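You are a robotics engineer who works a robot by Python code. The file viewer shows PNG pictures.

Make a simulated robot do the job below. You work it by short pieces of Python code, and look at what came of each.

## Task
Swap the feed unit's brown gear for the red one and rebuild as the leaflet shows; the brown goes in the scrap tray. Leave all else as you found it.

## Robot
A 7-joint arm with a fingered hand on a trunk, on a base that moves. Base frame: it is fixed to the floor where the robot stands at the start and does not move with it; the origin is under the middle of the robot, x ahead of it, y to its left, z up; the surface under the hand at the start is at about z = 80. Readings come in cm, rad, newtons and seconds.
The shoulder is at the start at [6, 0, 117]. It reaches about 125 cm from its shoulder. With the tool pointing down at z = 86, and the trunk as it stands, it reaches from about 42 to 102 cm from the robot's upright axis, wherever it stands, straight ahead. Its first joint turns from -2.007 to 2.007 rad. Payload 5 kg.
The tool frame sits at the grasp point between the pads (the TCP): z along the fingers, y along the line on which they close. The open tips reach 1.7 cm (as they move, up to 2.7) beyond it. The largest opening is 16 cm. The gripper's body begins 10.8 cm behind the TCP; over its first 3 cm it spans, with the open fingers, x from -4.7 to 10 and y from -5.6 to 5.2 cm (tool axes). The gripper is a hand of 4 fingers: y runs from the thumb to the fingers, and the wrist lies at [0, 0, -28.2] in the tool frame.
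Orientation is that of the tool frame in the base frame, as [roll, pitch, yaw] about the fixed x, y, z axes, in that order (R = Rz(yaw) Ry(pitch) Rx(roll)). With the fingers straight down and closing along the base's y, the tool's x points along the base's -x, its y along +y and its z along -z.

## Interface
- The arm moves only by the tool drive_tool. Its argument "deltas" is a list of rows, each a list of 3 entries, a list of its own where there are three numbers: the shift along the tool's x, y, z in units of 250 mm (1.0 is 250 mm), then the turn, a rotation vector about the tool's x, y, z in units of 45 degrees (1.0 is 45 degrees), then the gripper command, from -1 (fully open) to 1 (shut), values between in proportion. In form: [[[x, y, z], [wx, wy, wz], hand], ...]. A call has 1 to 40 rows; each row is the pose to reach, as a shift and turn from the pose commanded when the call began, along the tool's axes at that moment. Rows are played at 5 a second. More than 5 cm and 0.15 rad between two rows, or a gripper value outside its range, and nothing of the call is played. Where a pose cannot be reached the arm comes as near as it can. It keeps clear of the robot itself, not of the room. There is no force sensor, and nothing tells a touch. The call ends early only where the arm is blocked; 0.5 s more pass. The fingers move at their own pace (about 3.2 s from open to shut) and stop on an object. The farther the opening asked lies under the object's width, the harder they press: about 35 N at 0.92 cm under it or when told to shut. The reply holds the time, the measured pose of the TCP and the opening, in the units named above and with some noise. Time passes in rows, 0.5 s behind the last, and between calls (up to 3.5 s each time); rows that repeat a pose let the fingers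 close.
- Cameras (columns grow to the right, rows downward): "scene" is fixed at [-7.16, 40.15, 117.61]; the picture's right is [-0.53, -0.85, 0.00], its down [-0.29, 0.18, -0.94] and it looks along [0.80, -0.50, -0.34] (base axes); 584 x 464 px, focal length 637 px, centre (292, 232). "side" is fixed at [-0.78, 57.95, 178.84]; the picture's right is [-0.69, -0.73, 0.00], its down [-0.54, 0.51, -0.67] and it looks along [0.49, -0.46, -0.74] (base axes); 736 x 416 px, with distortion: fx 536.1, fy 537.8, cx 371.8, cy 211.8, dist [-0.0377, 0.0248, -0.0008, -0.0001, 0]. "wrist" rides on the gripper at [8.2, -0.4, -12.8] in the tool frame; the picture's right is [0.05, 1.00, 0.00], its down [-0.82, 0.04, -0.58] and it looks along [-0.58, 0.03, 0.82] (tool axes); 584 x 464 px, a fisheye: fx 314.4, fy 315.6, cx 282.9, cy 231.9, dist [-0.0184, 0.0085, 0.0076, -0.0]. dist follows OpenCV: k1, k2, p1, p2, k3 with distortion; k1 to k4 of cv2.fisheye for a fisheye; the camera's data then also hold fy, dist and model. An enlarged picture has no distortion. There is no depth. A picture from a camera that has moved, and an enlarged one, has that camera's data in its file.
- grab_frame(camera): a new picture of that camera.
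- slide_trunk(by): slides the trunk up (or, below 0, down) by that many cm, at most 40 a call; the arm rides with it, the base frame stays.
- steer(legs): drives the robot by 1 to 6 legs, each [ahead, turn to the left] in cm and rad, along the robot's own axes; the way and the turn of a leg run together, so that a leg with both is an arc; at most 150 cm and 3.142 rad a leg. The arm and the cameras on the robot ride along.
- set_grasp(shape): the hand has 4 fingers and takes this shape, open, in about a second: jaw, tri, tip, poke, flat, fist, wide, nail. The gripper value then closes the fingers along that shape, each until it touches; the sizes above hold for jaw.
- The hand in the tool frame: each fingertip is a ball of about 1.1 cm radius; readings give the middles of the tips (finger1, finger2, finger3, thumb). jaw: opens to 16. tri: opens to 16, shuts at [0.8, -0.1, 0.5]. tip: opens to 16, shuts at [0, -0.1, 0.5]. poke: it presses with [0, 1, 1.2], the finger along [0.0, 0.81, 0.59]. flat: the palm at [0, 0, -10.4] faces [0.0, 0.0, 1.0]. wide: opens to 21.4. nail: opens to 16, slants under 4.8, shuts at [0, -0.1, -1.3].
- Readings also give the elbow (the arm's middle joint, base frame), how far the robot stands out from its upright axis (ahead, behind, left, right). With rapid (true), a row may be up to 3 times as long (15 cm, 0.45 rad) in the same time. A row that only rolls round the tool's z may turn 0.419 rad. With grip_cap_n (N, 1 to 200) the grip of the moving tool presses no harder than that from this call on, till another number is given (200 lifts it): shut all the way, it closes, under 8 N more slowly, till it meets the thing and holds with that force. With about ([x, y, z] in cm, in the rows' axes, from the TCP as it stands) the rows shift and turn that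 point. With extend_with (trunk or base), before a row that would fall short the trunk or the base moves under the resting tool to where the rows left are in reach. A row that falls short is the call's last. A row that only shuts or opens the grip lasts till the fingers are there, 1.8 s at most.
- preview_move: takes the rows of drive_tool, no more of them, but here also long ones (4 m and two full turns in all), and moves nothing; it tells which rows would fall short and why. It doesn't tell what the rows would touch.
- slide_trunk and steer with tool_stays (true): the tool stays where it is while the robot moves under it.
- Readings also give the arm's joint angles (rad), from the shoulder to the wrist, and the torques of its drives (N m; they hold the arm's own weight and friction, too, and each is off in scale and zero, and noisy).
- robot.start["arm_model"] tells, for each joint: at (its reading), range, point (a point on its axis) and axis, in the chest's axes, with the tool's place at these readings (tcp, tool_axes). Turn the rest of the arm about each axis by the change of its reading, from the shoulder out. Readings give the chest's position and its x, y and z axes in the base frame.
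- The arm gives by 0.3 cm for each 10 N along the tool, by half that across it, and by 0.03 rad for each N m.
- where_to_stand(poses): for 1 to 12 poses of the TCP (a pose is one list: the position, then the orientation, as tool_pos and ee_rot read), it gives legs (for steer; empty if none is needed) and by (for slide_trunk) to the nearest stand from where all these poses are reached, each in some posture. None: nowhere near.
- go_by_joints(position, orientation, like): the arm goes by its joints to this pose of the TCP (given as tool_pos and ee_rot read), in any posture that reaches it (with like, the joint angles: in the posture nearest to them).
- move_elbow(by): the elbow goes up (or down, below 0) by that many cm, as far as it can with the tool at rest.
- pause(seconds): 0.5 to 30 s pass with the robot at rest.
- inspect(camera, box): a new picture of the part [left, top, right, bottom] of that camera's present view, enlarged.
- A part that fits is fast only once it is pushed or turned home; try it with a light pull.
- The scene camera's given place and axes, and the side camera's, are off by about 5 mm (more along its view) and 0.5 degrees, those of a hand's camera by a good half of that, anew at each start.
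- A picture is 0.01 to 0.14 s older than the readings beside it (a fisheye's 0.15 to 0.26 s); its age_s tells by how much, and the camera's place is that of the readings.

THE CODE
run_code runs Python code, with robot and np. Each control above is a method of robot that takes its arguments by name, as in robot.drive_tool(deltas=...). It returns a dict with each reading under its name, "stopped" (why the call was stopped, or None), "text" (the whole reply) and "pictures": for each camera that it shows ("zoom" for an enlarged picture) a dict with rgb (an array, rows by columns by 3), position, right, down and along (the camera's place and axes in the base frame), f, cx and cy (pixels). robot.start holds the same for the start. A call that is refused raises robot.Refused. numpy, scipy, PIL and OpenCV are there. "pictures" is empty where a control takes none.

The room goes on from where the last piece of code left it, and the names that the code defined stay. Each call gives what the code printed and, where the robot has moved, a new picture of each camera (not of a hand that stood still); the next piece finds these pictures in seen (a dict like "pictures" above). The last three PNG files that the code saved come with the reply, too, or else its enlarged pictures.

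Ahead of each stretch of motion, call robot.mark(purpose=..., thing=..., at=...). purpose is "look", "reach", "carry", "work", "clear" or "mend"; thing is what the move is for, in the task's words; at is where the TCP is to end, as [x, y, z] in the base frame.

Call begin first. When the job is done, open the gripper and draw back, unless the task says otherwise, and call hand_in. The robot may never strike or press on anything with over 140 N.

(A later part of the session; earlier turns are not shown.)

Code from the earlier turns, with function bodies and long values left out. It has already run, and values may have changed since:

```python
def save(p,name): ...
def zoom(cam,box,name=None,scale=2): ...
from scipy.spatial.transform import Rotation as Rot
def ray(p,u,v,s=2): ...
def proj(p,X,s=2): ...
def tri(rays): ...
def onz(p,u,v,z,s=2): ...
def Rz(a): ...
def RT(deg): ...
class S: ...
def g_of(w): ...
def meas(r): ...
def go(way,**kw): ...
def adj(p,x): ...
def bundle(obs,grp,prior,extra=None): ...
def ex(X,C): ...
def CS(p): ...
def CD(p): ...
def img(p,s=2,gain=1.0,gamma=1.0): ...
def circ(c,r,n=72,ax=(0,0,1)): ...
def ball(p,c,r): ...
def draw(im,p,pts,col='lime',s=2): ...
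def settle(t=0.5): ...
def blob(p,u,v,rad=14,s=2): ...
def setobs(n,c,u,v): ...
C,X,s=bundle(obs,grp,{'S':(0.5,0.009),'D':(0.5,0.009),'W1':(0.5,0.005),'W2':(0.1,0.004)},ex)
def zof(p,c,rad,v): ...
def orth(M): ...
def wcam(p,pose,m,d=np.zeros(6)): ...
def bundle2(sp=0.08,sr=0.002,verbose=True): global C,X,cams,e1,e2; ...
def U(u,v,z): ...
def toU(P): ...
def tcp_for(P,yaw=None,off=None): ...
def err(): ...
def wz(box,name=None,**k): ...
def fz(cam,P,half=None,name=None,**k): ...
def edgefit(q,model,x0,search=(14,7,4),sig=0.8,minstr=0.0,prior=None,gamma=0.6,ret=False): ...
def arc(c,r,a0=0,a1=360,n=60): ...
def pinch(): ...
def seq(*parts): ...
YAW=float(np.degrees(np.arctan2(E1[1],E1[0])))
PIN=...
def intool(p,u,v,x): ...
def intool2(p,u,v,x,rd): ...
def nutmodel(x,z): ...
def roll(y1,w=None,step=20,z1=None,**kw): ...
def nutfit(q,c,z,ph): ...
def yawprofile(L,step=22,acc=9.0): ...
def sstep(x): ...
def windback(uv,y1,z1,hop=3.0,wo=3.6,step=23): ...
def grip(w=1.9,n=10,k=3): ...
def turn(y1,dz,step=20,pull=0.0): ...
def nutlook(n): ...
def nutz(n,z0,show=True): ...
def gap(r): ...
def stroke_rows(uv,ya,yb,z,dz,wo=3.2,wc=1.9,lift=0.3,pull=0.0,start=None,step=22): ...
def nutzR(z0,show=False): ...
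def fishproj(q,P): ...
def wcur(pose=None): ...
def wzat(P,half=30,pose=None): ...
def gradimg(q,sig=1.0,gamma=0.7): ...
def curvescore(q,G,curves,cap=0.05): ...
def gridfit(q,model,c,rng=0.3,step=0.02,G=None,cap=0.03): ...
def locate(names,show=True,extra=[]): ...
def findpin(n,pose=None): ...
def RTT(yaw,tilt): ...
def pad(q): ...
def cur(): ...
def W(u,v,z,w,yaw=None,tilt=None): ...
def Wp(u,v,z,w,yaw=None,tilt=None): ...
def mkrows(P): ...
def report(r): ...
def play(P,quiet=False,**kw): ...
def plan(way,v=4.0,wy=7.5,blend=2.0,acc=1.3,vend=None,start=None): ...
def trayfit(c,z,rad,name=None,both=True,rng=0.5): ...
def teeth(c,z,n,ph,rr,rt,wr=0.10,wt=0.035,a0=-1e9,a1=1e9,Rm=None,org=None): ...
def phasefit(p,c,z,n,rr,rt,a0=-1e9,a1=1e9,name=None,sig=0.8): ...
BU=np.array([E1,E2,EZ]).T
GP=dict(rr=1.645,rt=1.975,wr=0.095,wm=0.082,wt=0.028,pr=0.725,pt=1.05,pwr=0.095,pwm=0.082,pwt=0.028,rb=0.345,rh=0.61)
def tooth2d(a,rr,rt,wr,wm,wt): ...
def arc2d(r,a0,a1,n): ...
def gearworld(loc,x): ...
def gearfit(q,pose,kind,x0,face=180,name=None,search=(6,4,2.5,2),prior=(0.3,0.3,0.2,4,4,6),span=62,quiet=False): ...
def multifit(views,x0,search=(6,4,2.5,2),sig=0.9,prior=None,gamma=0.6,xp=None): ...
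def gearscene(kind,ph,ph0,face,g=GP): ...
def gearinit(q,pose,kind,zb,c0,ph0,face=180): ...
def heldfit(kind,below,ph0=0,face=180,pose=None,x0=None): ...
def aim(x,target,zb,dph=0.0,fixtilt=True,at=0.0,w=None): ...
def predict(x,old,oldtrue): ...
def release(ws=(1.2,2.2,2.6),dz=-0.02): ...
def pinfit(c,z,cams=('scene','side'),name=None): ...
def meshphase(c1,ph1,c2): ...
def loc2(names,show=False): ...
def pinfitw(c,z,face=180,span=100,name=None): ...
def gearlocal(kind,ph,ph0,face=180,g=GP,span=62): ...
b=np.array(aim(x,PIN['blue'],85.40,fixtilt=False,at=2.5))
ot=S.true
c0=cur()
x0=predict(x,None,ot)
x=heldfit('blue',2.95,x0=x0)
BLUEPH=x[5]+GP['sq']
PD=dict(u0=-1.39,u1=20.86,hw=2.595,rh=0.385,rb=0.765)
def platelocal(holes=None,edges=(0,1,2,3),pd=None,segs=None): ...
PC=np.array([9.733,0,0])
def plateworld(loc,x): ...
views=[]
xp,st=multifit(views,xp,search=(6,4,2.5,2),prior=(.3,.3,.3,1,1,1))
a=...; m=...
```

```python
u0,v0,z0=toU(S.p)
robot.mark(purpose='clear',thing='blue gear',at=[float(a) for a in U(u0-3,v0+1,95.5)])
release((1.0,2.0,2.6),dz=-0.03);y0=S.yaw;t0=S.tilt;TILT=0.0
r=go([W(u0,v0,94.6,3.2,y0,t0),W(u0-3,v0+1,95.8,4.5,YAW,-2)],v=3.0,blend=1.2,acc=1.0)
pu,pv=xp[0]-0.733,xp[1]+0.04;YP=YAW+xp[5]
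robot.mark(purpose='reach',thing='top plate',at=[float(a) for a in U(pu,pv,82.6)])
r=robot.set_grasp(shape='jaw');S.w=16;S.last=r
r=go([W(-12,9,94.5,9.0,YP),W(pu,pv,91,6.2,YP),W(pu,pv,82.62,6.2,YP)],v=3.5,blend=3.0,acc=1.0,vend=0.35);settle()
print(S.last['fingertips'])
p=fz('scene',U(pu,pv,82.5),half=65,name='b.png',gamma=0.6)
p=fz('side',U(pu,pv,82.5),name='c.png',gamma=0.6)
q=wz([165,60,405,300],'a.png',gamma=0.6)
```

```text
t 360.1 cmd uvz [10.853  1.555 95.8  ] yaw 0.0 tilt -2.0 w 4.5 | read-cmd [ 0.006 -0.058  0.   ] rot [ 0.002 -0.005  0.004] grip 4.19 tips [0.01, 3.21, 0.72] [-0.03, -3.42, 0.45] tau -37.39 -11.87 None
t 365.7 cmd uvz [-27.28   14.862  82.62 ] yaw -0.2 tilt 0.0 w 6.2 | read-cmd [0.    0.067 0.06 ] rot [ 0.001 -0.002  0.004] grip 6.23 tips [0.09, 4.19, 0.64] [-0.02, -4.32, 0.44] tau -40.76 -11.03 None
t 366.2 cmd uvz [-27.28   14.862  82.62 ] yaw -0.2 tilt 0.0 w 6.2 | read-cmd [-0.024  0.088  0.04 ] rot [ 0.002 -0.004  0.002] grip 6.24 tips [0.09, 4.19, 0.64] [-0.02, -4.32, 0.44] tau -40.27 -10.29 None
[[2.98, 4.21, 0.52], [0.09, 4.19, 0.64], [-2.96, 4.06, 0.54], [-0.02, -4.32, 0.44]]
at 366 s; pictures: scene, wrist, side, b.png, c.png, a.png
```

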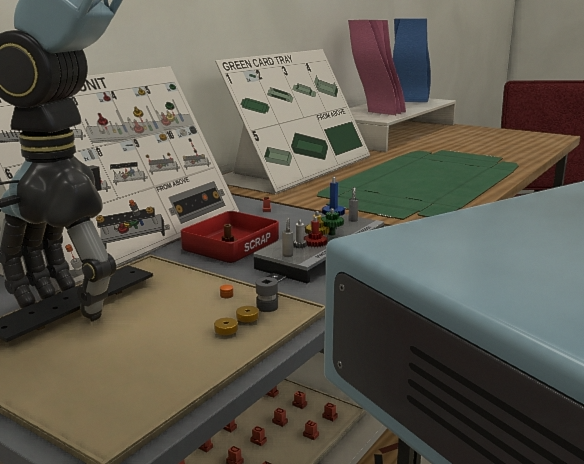

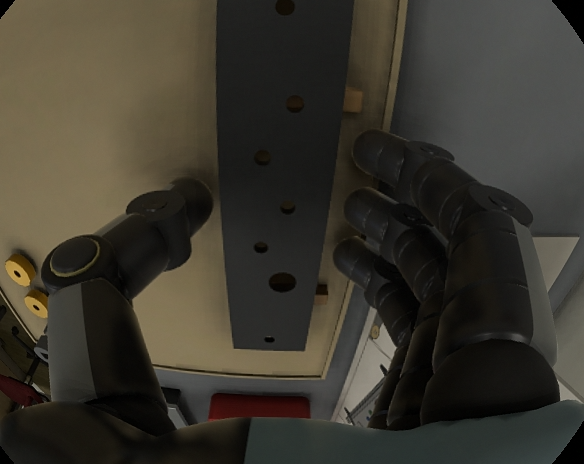

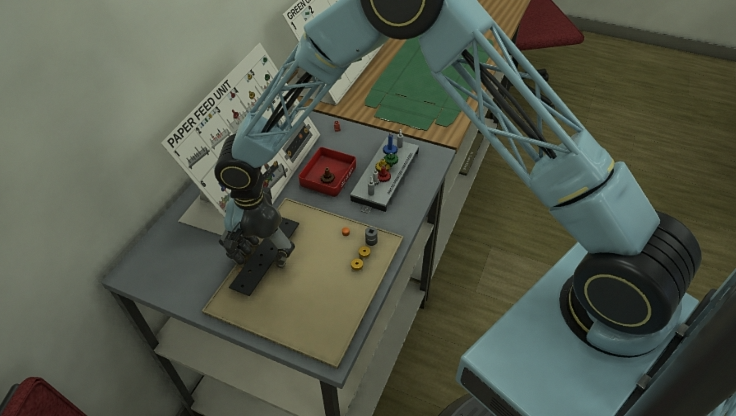

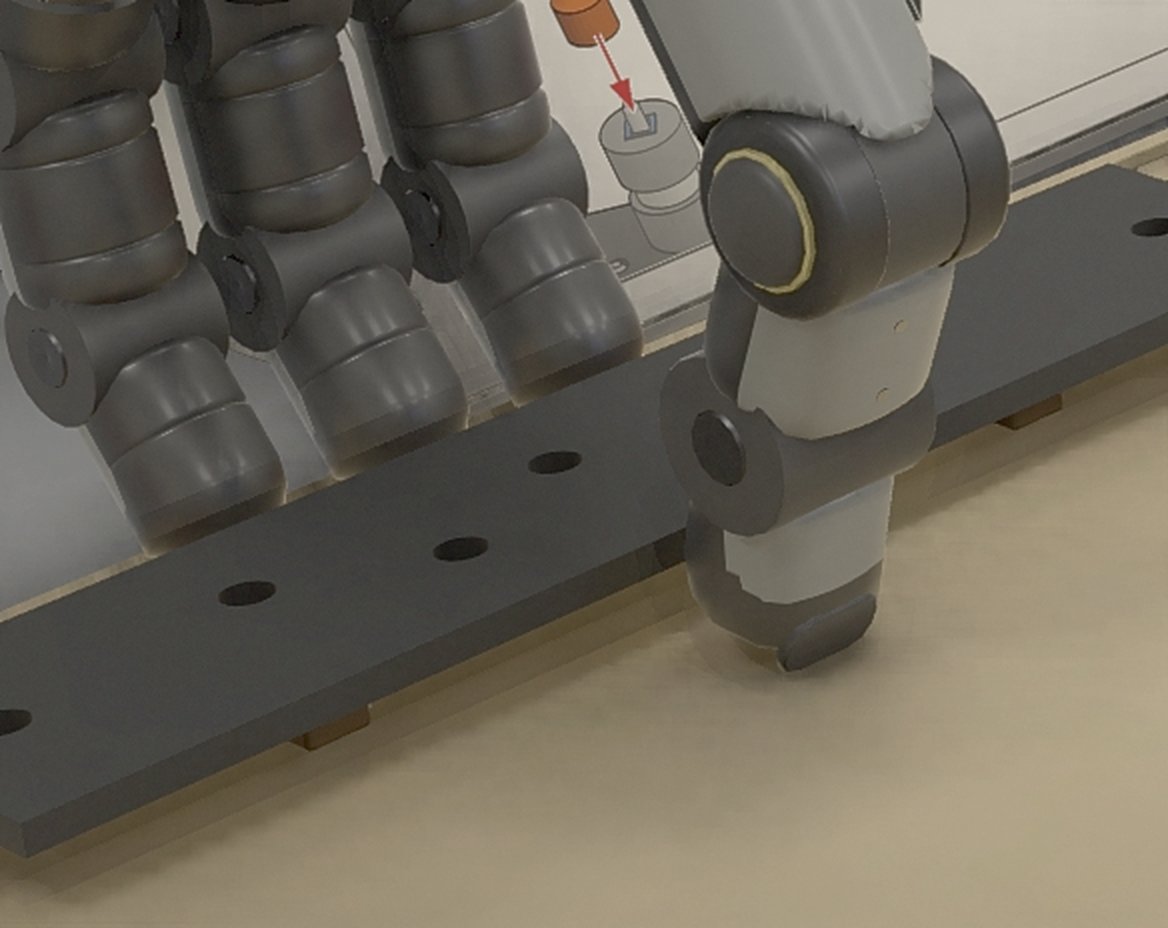

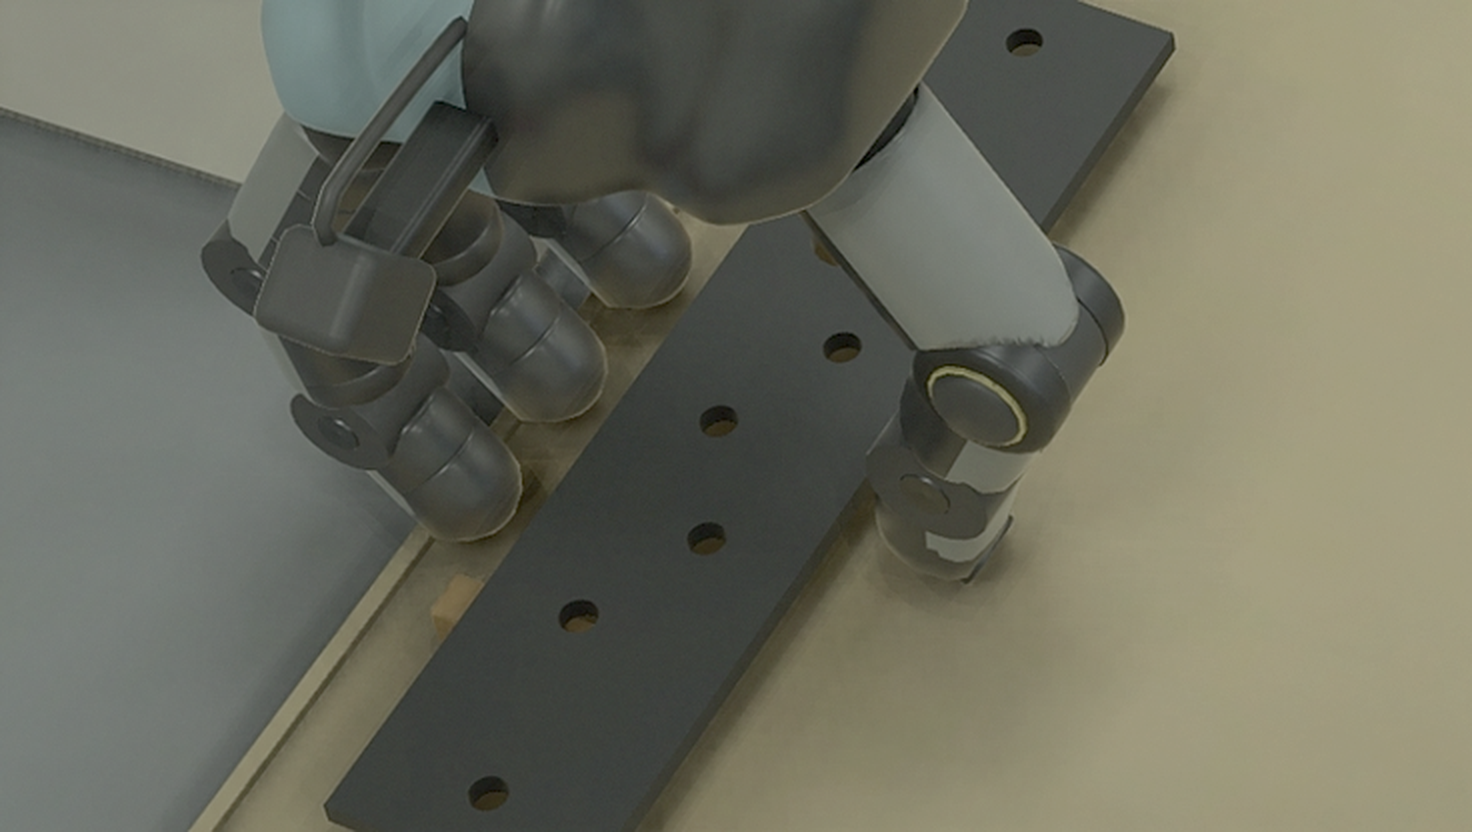

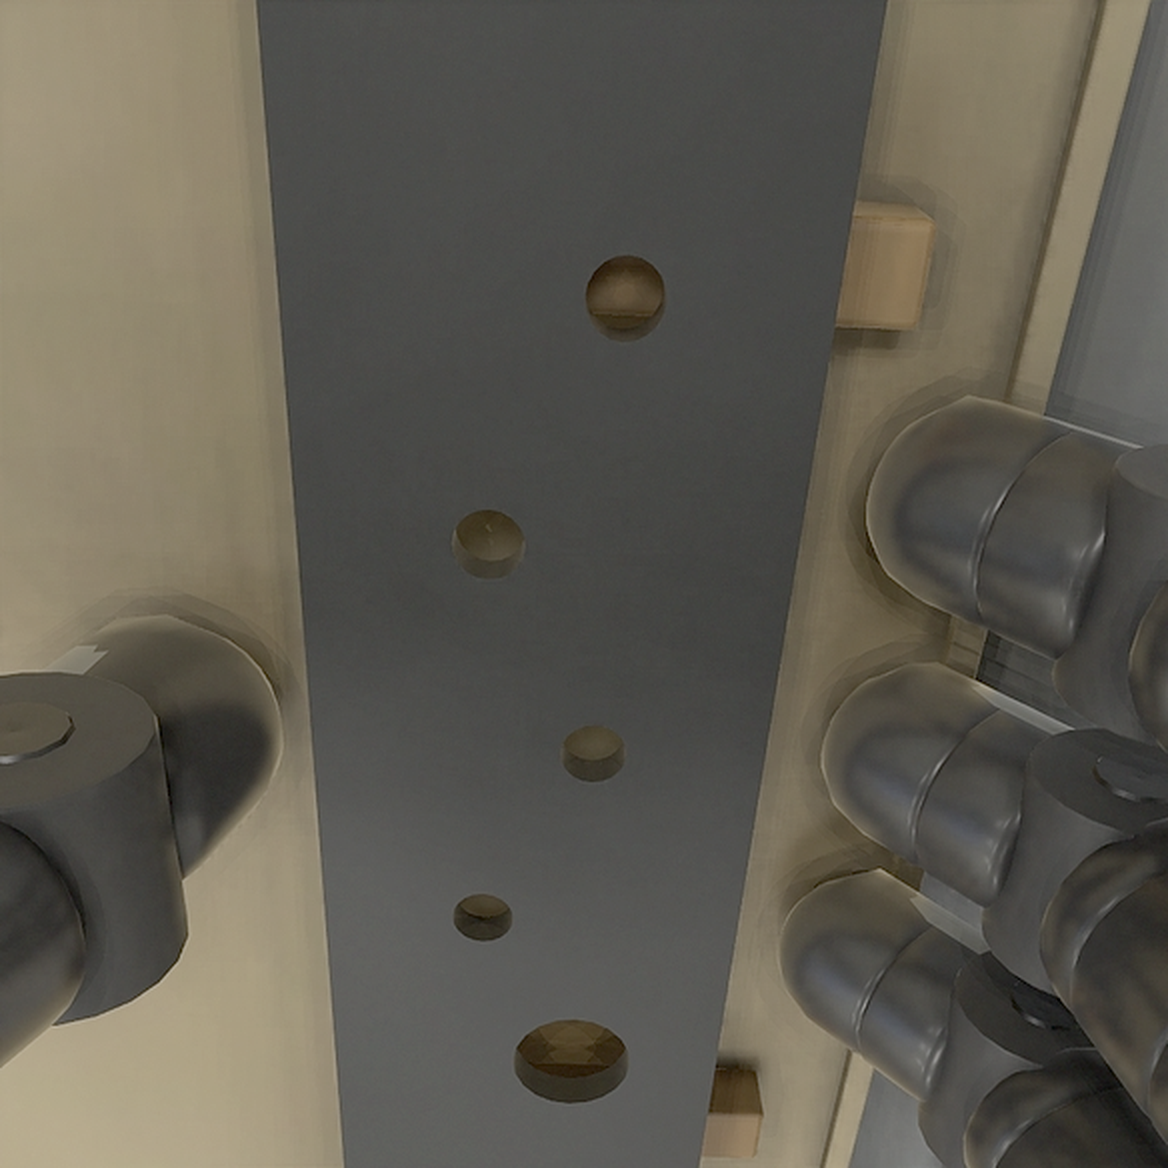

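```python
def platefitw(pose,x0,search=(8,4,2.5,2),name=None,holes=('white','brown','yellow','green','blue'),prior=(.3,.3,.3,2,2,2),extra=[],segs=[(1.5,15.5)]):
    q=wz([165,60,405,300]);c=wcam(q,pose,C['M']);L=platelocal(holes,edges=(0,1),segs=segs)
    views=[(c,lambda y:plateworld(L,y),1)]
    q2=wz([215,240,335,360]);c2=wcam(q2,pose,C['M']);L2=platelocal([h for h in('blue','nutR') if h in holes or h=='nutR'],edges=(0,1,3),segs=[(13,20.5)])
    views.append((c2,lambda y:plateworld(L2,y),0.5))
    x,st=multifit(views+extra,x0,search=search,prior=prior)
    if name:
        im=img(c,gamma=0.6)
        for a in plateworld(platelocal(),x): draw(im,c,a)
        im.save(name)
    print('  plate',np.round(x,3),st);return x
pose=meas(S.last);xw=platefitw(pose,xp,search=(14,8,4,2.5,2));print('tcp',toU(pose[0]))
dv=(xw[1]+0.06)-toU(pose[0])[1];print(dv);dv=float(np.clip(dv,-0.2,0.2))
u0,v0,z0=toU(S.p);v1=v0+dv
r=play([W(u0,v1,z0,5.7,YP),W(u0,v1,z0,4.9,YP),W(u0,v1,z0,4.2,YP),W(u0,v1,z0,4.2,YP),W(u0,v1,z0,4.2,YP)],grip_cap_n=18)
print(r['fingertips'],gap(r));assert 6.5<gap(r)<7.5
xw=platefitw(meas(S.last),xw,name='a.png');print('tcp',toU(meas(S.last)[0]))
p=fz('scene',U(pu,pv,82.5),half=65,name='b.png',gamma=0.6)
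```

```text
plate [-26.475  14.754  82.406  -0.098   0.223  -0.085] [(0.25, 0.93), (0.13, 1.0)]
tcp [-27.304  14.951  82.66 ]
-0.1363517754737522
t 367.6 cmd uvz [-27.28   14.726  82.62 ] yaw -0.2 tilt 0.0 w 4.2 | read-cmd [-0.037  0.143 -0.03 ] rot [ 0.002 -0.004  0.004] grip 4.89 tips [0.11, 3.46, 0.54] [-0.01, -3.42, 0.33] tau -41.88 -11.79 None
[[3.11, 3.53, 0.58], [0.11, 3.46, 0.54], [-3.07, 3.48, 0.56], [-0.01, -3.42, 0.33]] 6.88
  plate [-26.509  14.912  82.401  -0.726   0.181   0.118] [(0.26, 0.92), (0.14, 0.99)]
tcp [-27.317  14.869  82.59 ]
at 368 s; pictures: scene, wrist, side, a.png, b.png
```

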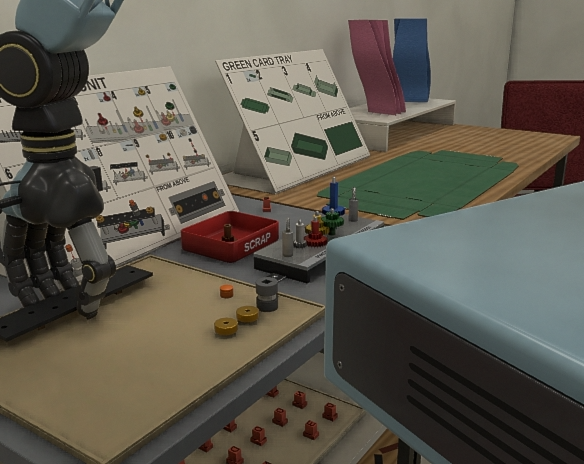

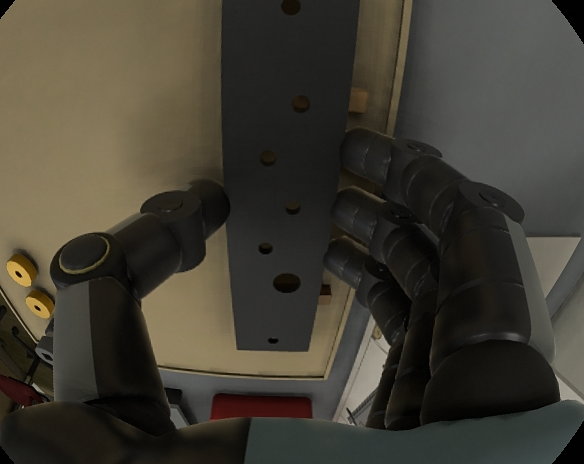

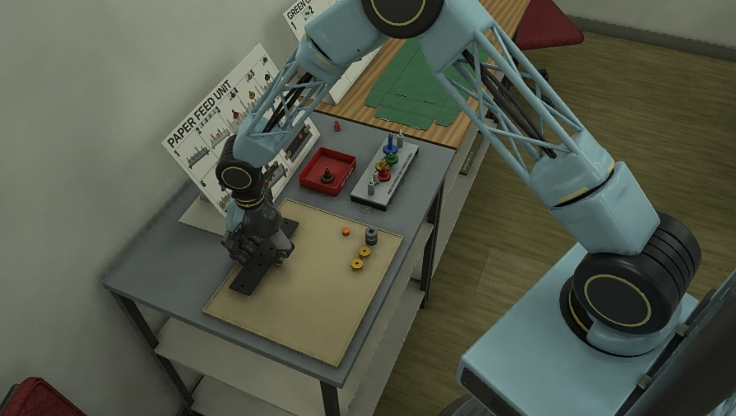

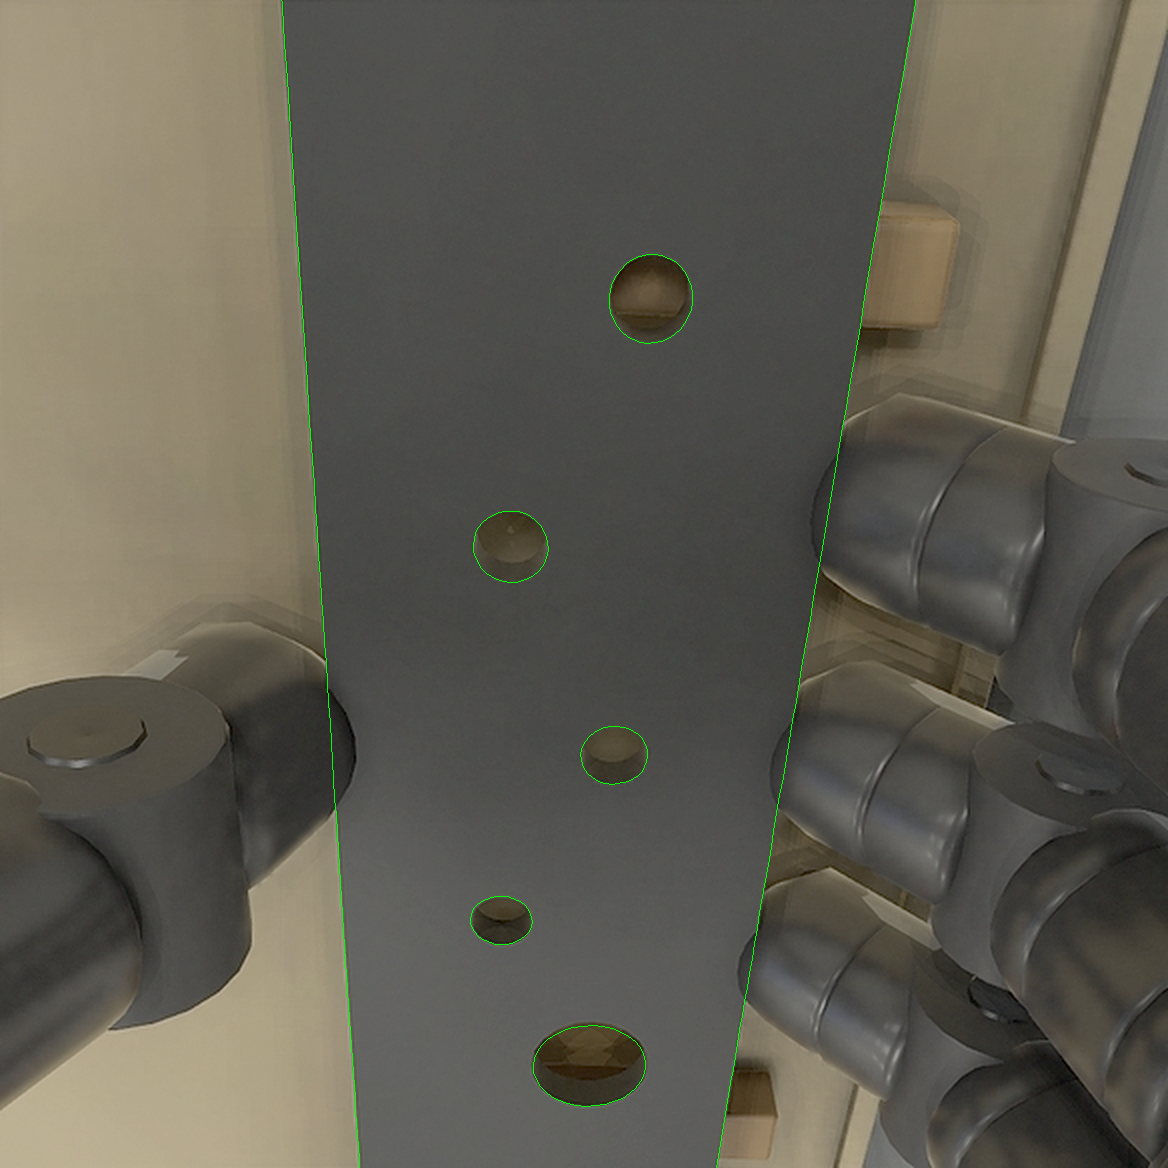

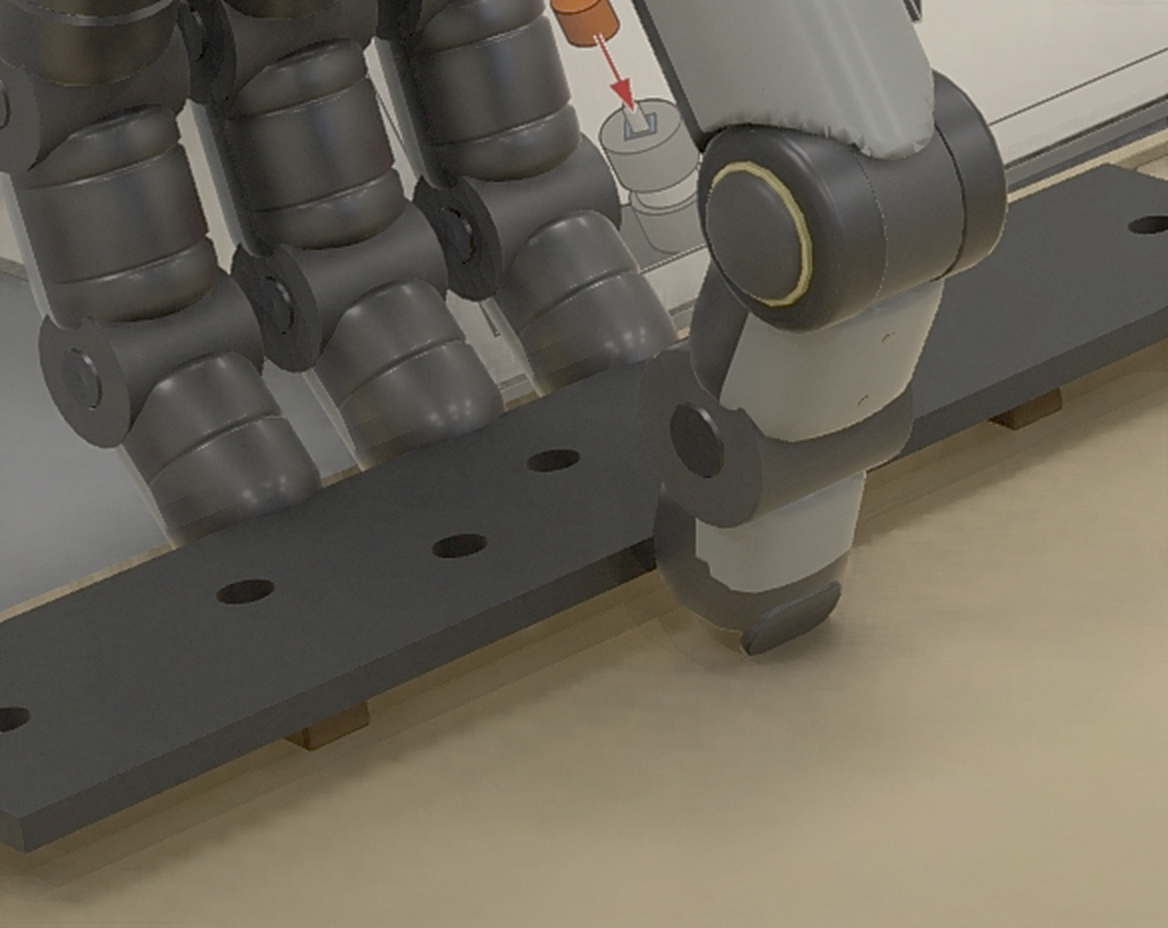

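```python
off=xw[:3]-toU(meas(S.last)[0]);print(off)
tu,tv=9.733-off[0],0-off[1]
robot.mark(purpose='carry',thing='top plate',at=[float(a) for a in U(tu,tv,87.1)])
r=go([W(u0,v1,88,4.2,YP),W(-16,5,94.0,4.2,YP),W(tu,tv-0.03,94.5,4.2,YAW),W(tu,tv-0.03,92.6,4.2,YAW)],v=3.2,blend=3.0,acc=0.7,vend=0.4);settle()
print(S.last['fingertips'])
p=fz('scene',U(9.7,0,89.5),half=70,name='b.png',gamma=0.6)
pose=meas(S.last);xw=platefitw(pose,np.r_[toU(pose[0])+off,xw[3:]],search=(14,8,4,2.5,2),name='a.png');print('tcp',toU(pose[0]))
p=fz('side',U(9.7,0,91),name='c.png',gamma=0.6)
```

```text
[ 0.808  0.043 -0.189]
t 372.3 cmd uvz [ 8.925 -0.073 92.6  ] yaw 0.0 tilt 0.0 w 4.2 | read-cmd [0.131 0.093 0.13 ] rot [ 0.003 -0.002 -0.001] grip 4.89 tips [0.11, 3.46, 0.54] [-0.01, -3.42, 0.33] tau -37.36 -13.24 None
t 372.8 cmd uvz [ 8.925 -0.073 92.6  ] yaw 0.0 tilt 0.0 w 4.2 | read-cmd [0.124 0.227 0.1  ] rot [ 0.004 -0.003 -0.001] grip 4.89 tips [0.11, 3.46, 0.54] [-0.01, -3.42, 0.33] tau -37.36 -11.41 None
[[3.11, 3.53, 0.58], [0.11, 3.46, 0.54], [-3.07, 3.48, 0.56], [-0.01, -3.42, 0.33]]
  plate [ 9.854  0.196 92.515 -0.869  0.398  0.021] [(0.25, 0.94), (0.13, 1.0)]
tcp [ 9.049  0.154 92.7  ]
at 373 s; pictures: scene, wrist, side, b.png, a.png, c.png
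```

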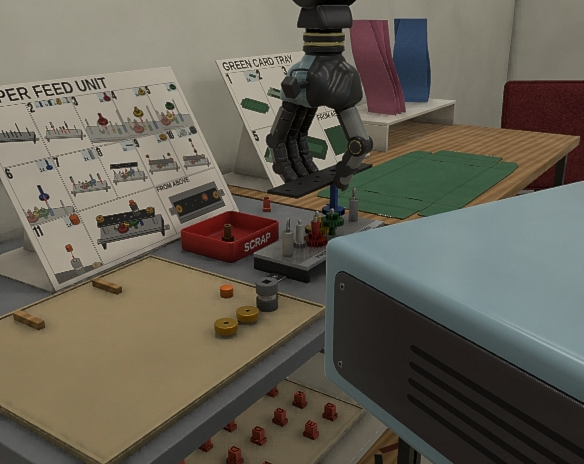

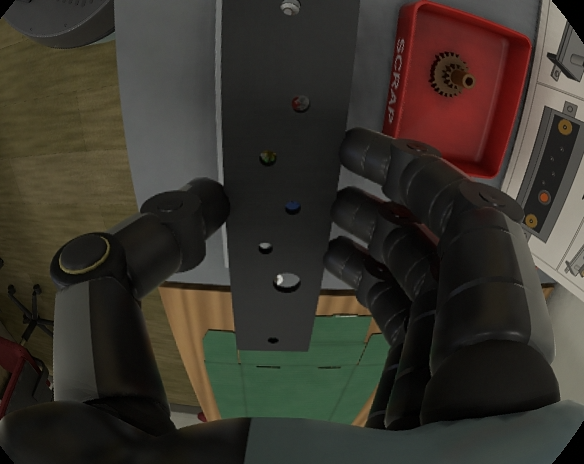

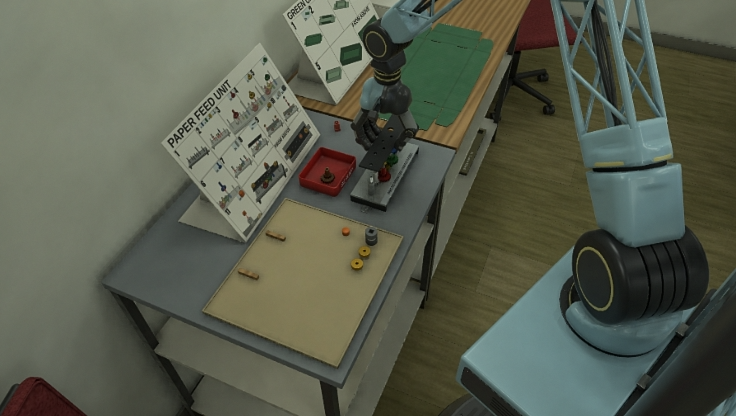

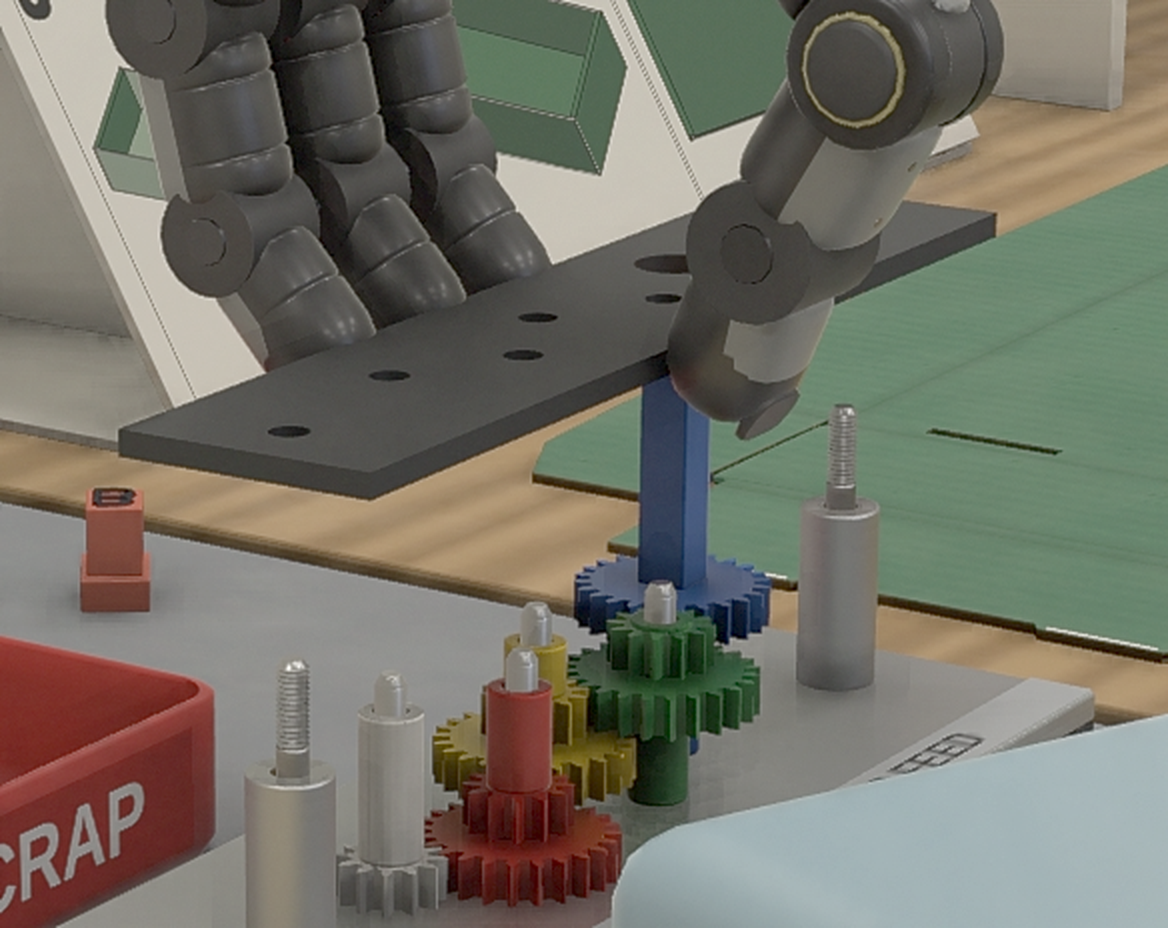

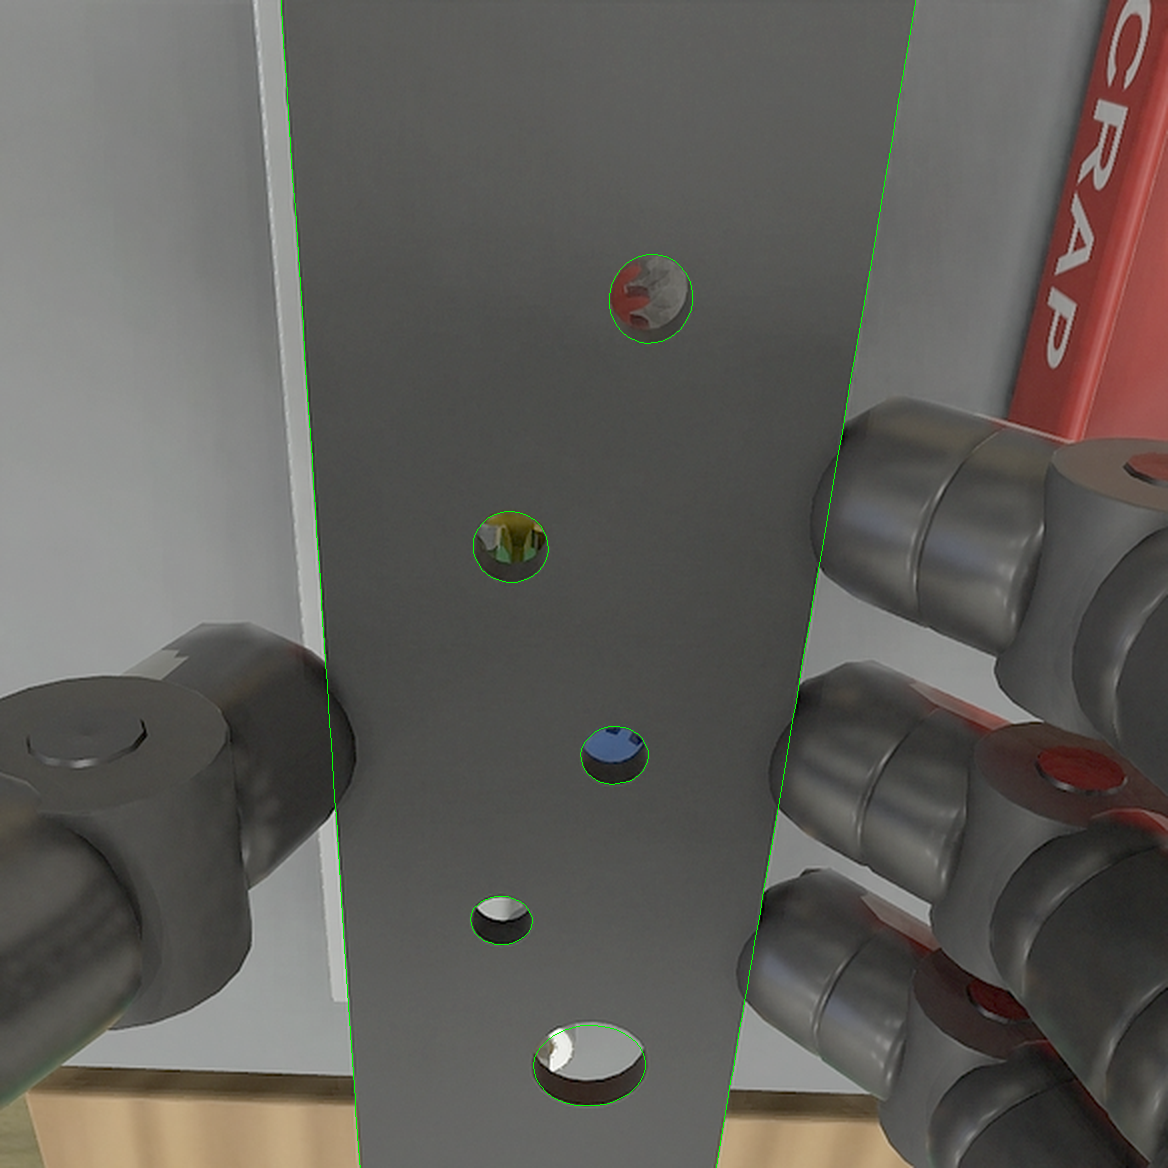

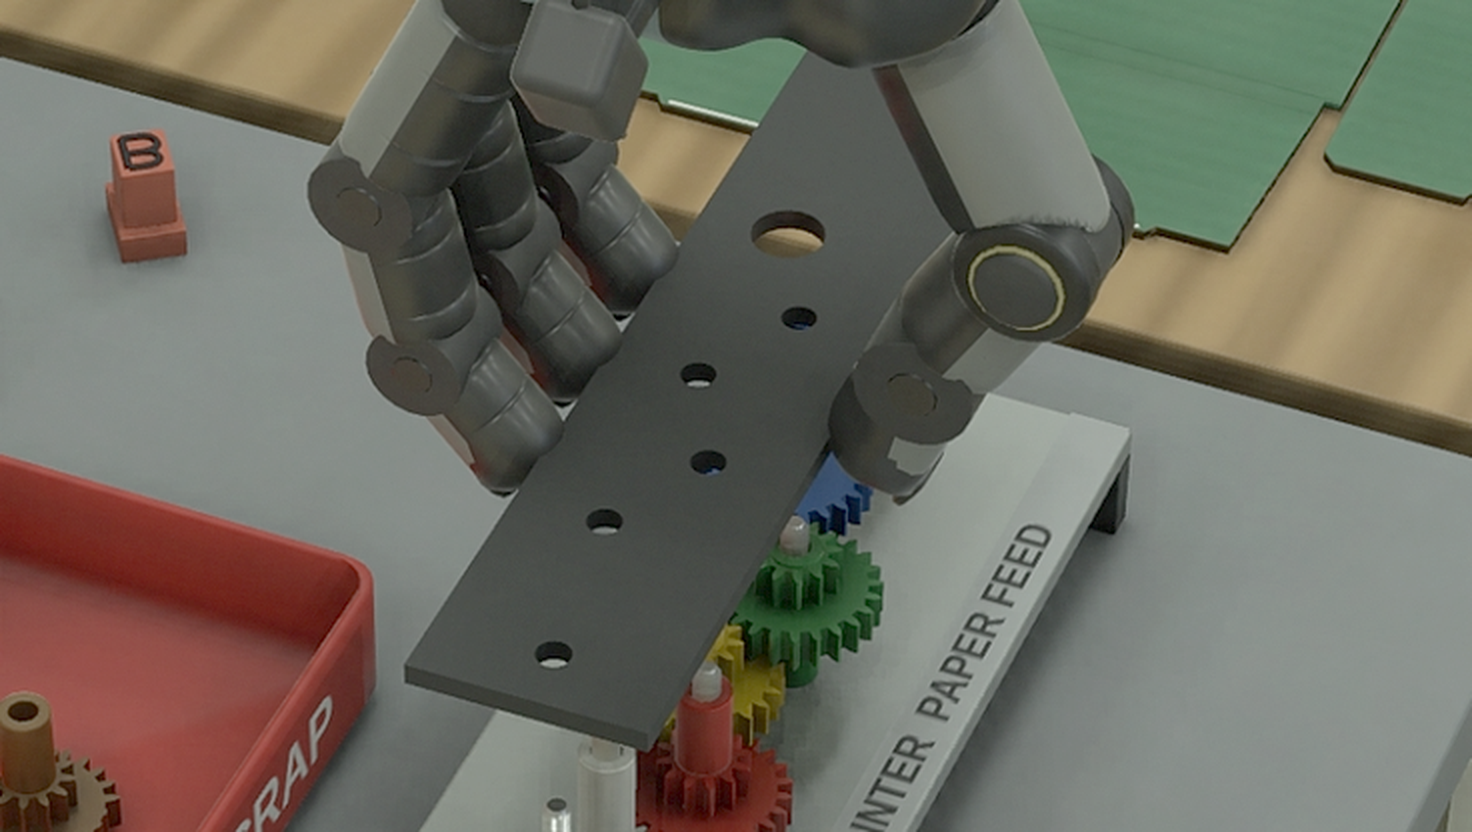

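```python
def line(a,b,z=0.0,n=None):
    a=np.array(a,float);b=np.array(b,float);n=n or int(np.linalg.norm(b-a)*4)+2;t=np.linspace(0,1,n)[:,None];return np.c_[a+(b-a)*t,np.full(n,z)]
HOLE={k:np.array(v[:2],float) for k,v in PIN.items()}
def hole(n,r=None,d=(0,0),z=0.0): return np.c_[arc2d((PD['rb'] if n=='blue' else PD['rh']) if r is None else r,0,360,37)+HOLE[n]+np.array(d),np.full(37,z)]
def plateviews(x0,skip=()):
    hw,ua,ub_=PD['hw'],PD['u0'],PD['u1'];V=[]
    p=fz('scene',U(3,0,x0[2]));
    L=[hole(n) for n in('nutL','white','brown','yellow') if n not in skip]+[line((ua,-2.4),(ua,2.4)),line((ua,-2.4),(ua,2.4),-0.48),line((-1,-hw),(7,-hw)),line((-1,-hw),(6.5,-hw),-0.48),line((-1,hw),(2.5,hw))]
    V.append((p,lambda y,L=L:plateworld(L,y),1))
    p=fz('scene',U(17,-1,x0[2]))
    L=[line((ub_,-2.4),(ub_,-0.3)),line((17.2,-hw),(20.6,-hw)),line((16,-hw),(20.6,-hw),-0.48),line((ub_,-hw),(ub_,-hw+1e-4),0,5)+np.c_[np.zeros((5,2)),np.linspace(-.08,-.4,5)]]
    V.append((p,lambda y,L=L:plateworld(L,y),1))
    p=fz('side',U(7.5,0,x0[2]))
    L=[hole(n) for n in('nutL','white','brown','yellow','green') if n not in skip]+[line((ua,-2.4),(ua,2.4)),line((ua,-2.4),(ua,2.4),-0.48),line((-1,hw),(4,hw)),line((13.5,hw),(18,hw))]
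    V.append((p,lambda y,L=L:plateworld(L,y),1))
    return V
def showviews(V,x,names=('a.png','b.png','c.png')):
    for (p,m,_),nm in zip(V,names):
        im=img(p,gamma=0.6)
        for a in m(x): draw(im,p,a)
        im.save(nm)
V=plateviews(xw)
xf,st=multifit(V,xw-np.r_[0.05,0.1,0,0,0,0],search=(8,5,3,2,2),prior=(.3,.3,.3,1,1,1));print(np.round(xf,3),st)
showviews(V,xf)
# big hole, in side and wrist
p=V[2][0];y,st=multifit([(p,lambda y:plateworld([hole('blue',y[2],y[:2])],xf),1)],[0,0,0.78],search=(3,2));print('side',np.round(y,3),st)
q=wz([250,250,320,320]);c=wcam(q,pose,C['M']);y,st=multifit([(c,lambda y:plateworld([hole('blue',y[2],y[:2])],xw),1)],[-0.03,0,0.78],search=(6,3,2));print('wrist',np.round(y,3),st)
for n in PIN:
    q=wzat(plateworld([hole(n)],xw)[0].mean(0))
    if q is None or n=='blue': continue
    y,st=multifit([(q,lambda y:plateworld([hole(n,y[2],y[:2])],xw),1)],[0,0,0.385],search=(6,3,2));print(n,np.round(y,3),st)
```

```text
[ 9.789  0.068 92.508 -0.439  0.078 -0.078] [(0.25, 0.99), (0.23, 1.0), (0.25, 0.94)]
side [-0.02   0.008  0.786] [(0.05, 0.97)]
wrist [-0.038 -0.005  0.792] [(0.05, 1.0)]
white [-0.001 -0.001  0.376] [(0.16, 0.95)]
brown [-0.003 -0.004  0.376] [(0.21, 0.95)]
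yellow [ 0.004 -0.006  0.376] [(0.04, 1.0)]
green [0.003 0.001 0.376] [(0.05, 1.0)]
nutR [ 0.004 -0.003  0.373] [(0.23, 0.94)]
at 373 s; pictures: a.png, b.png, c.png
```

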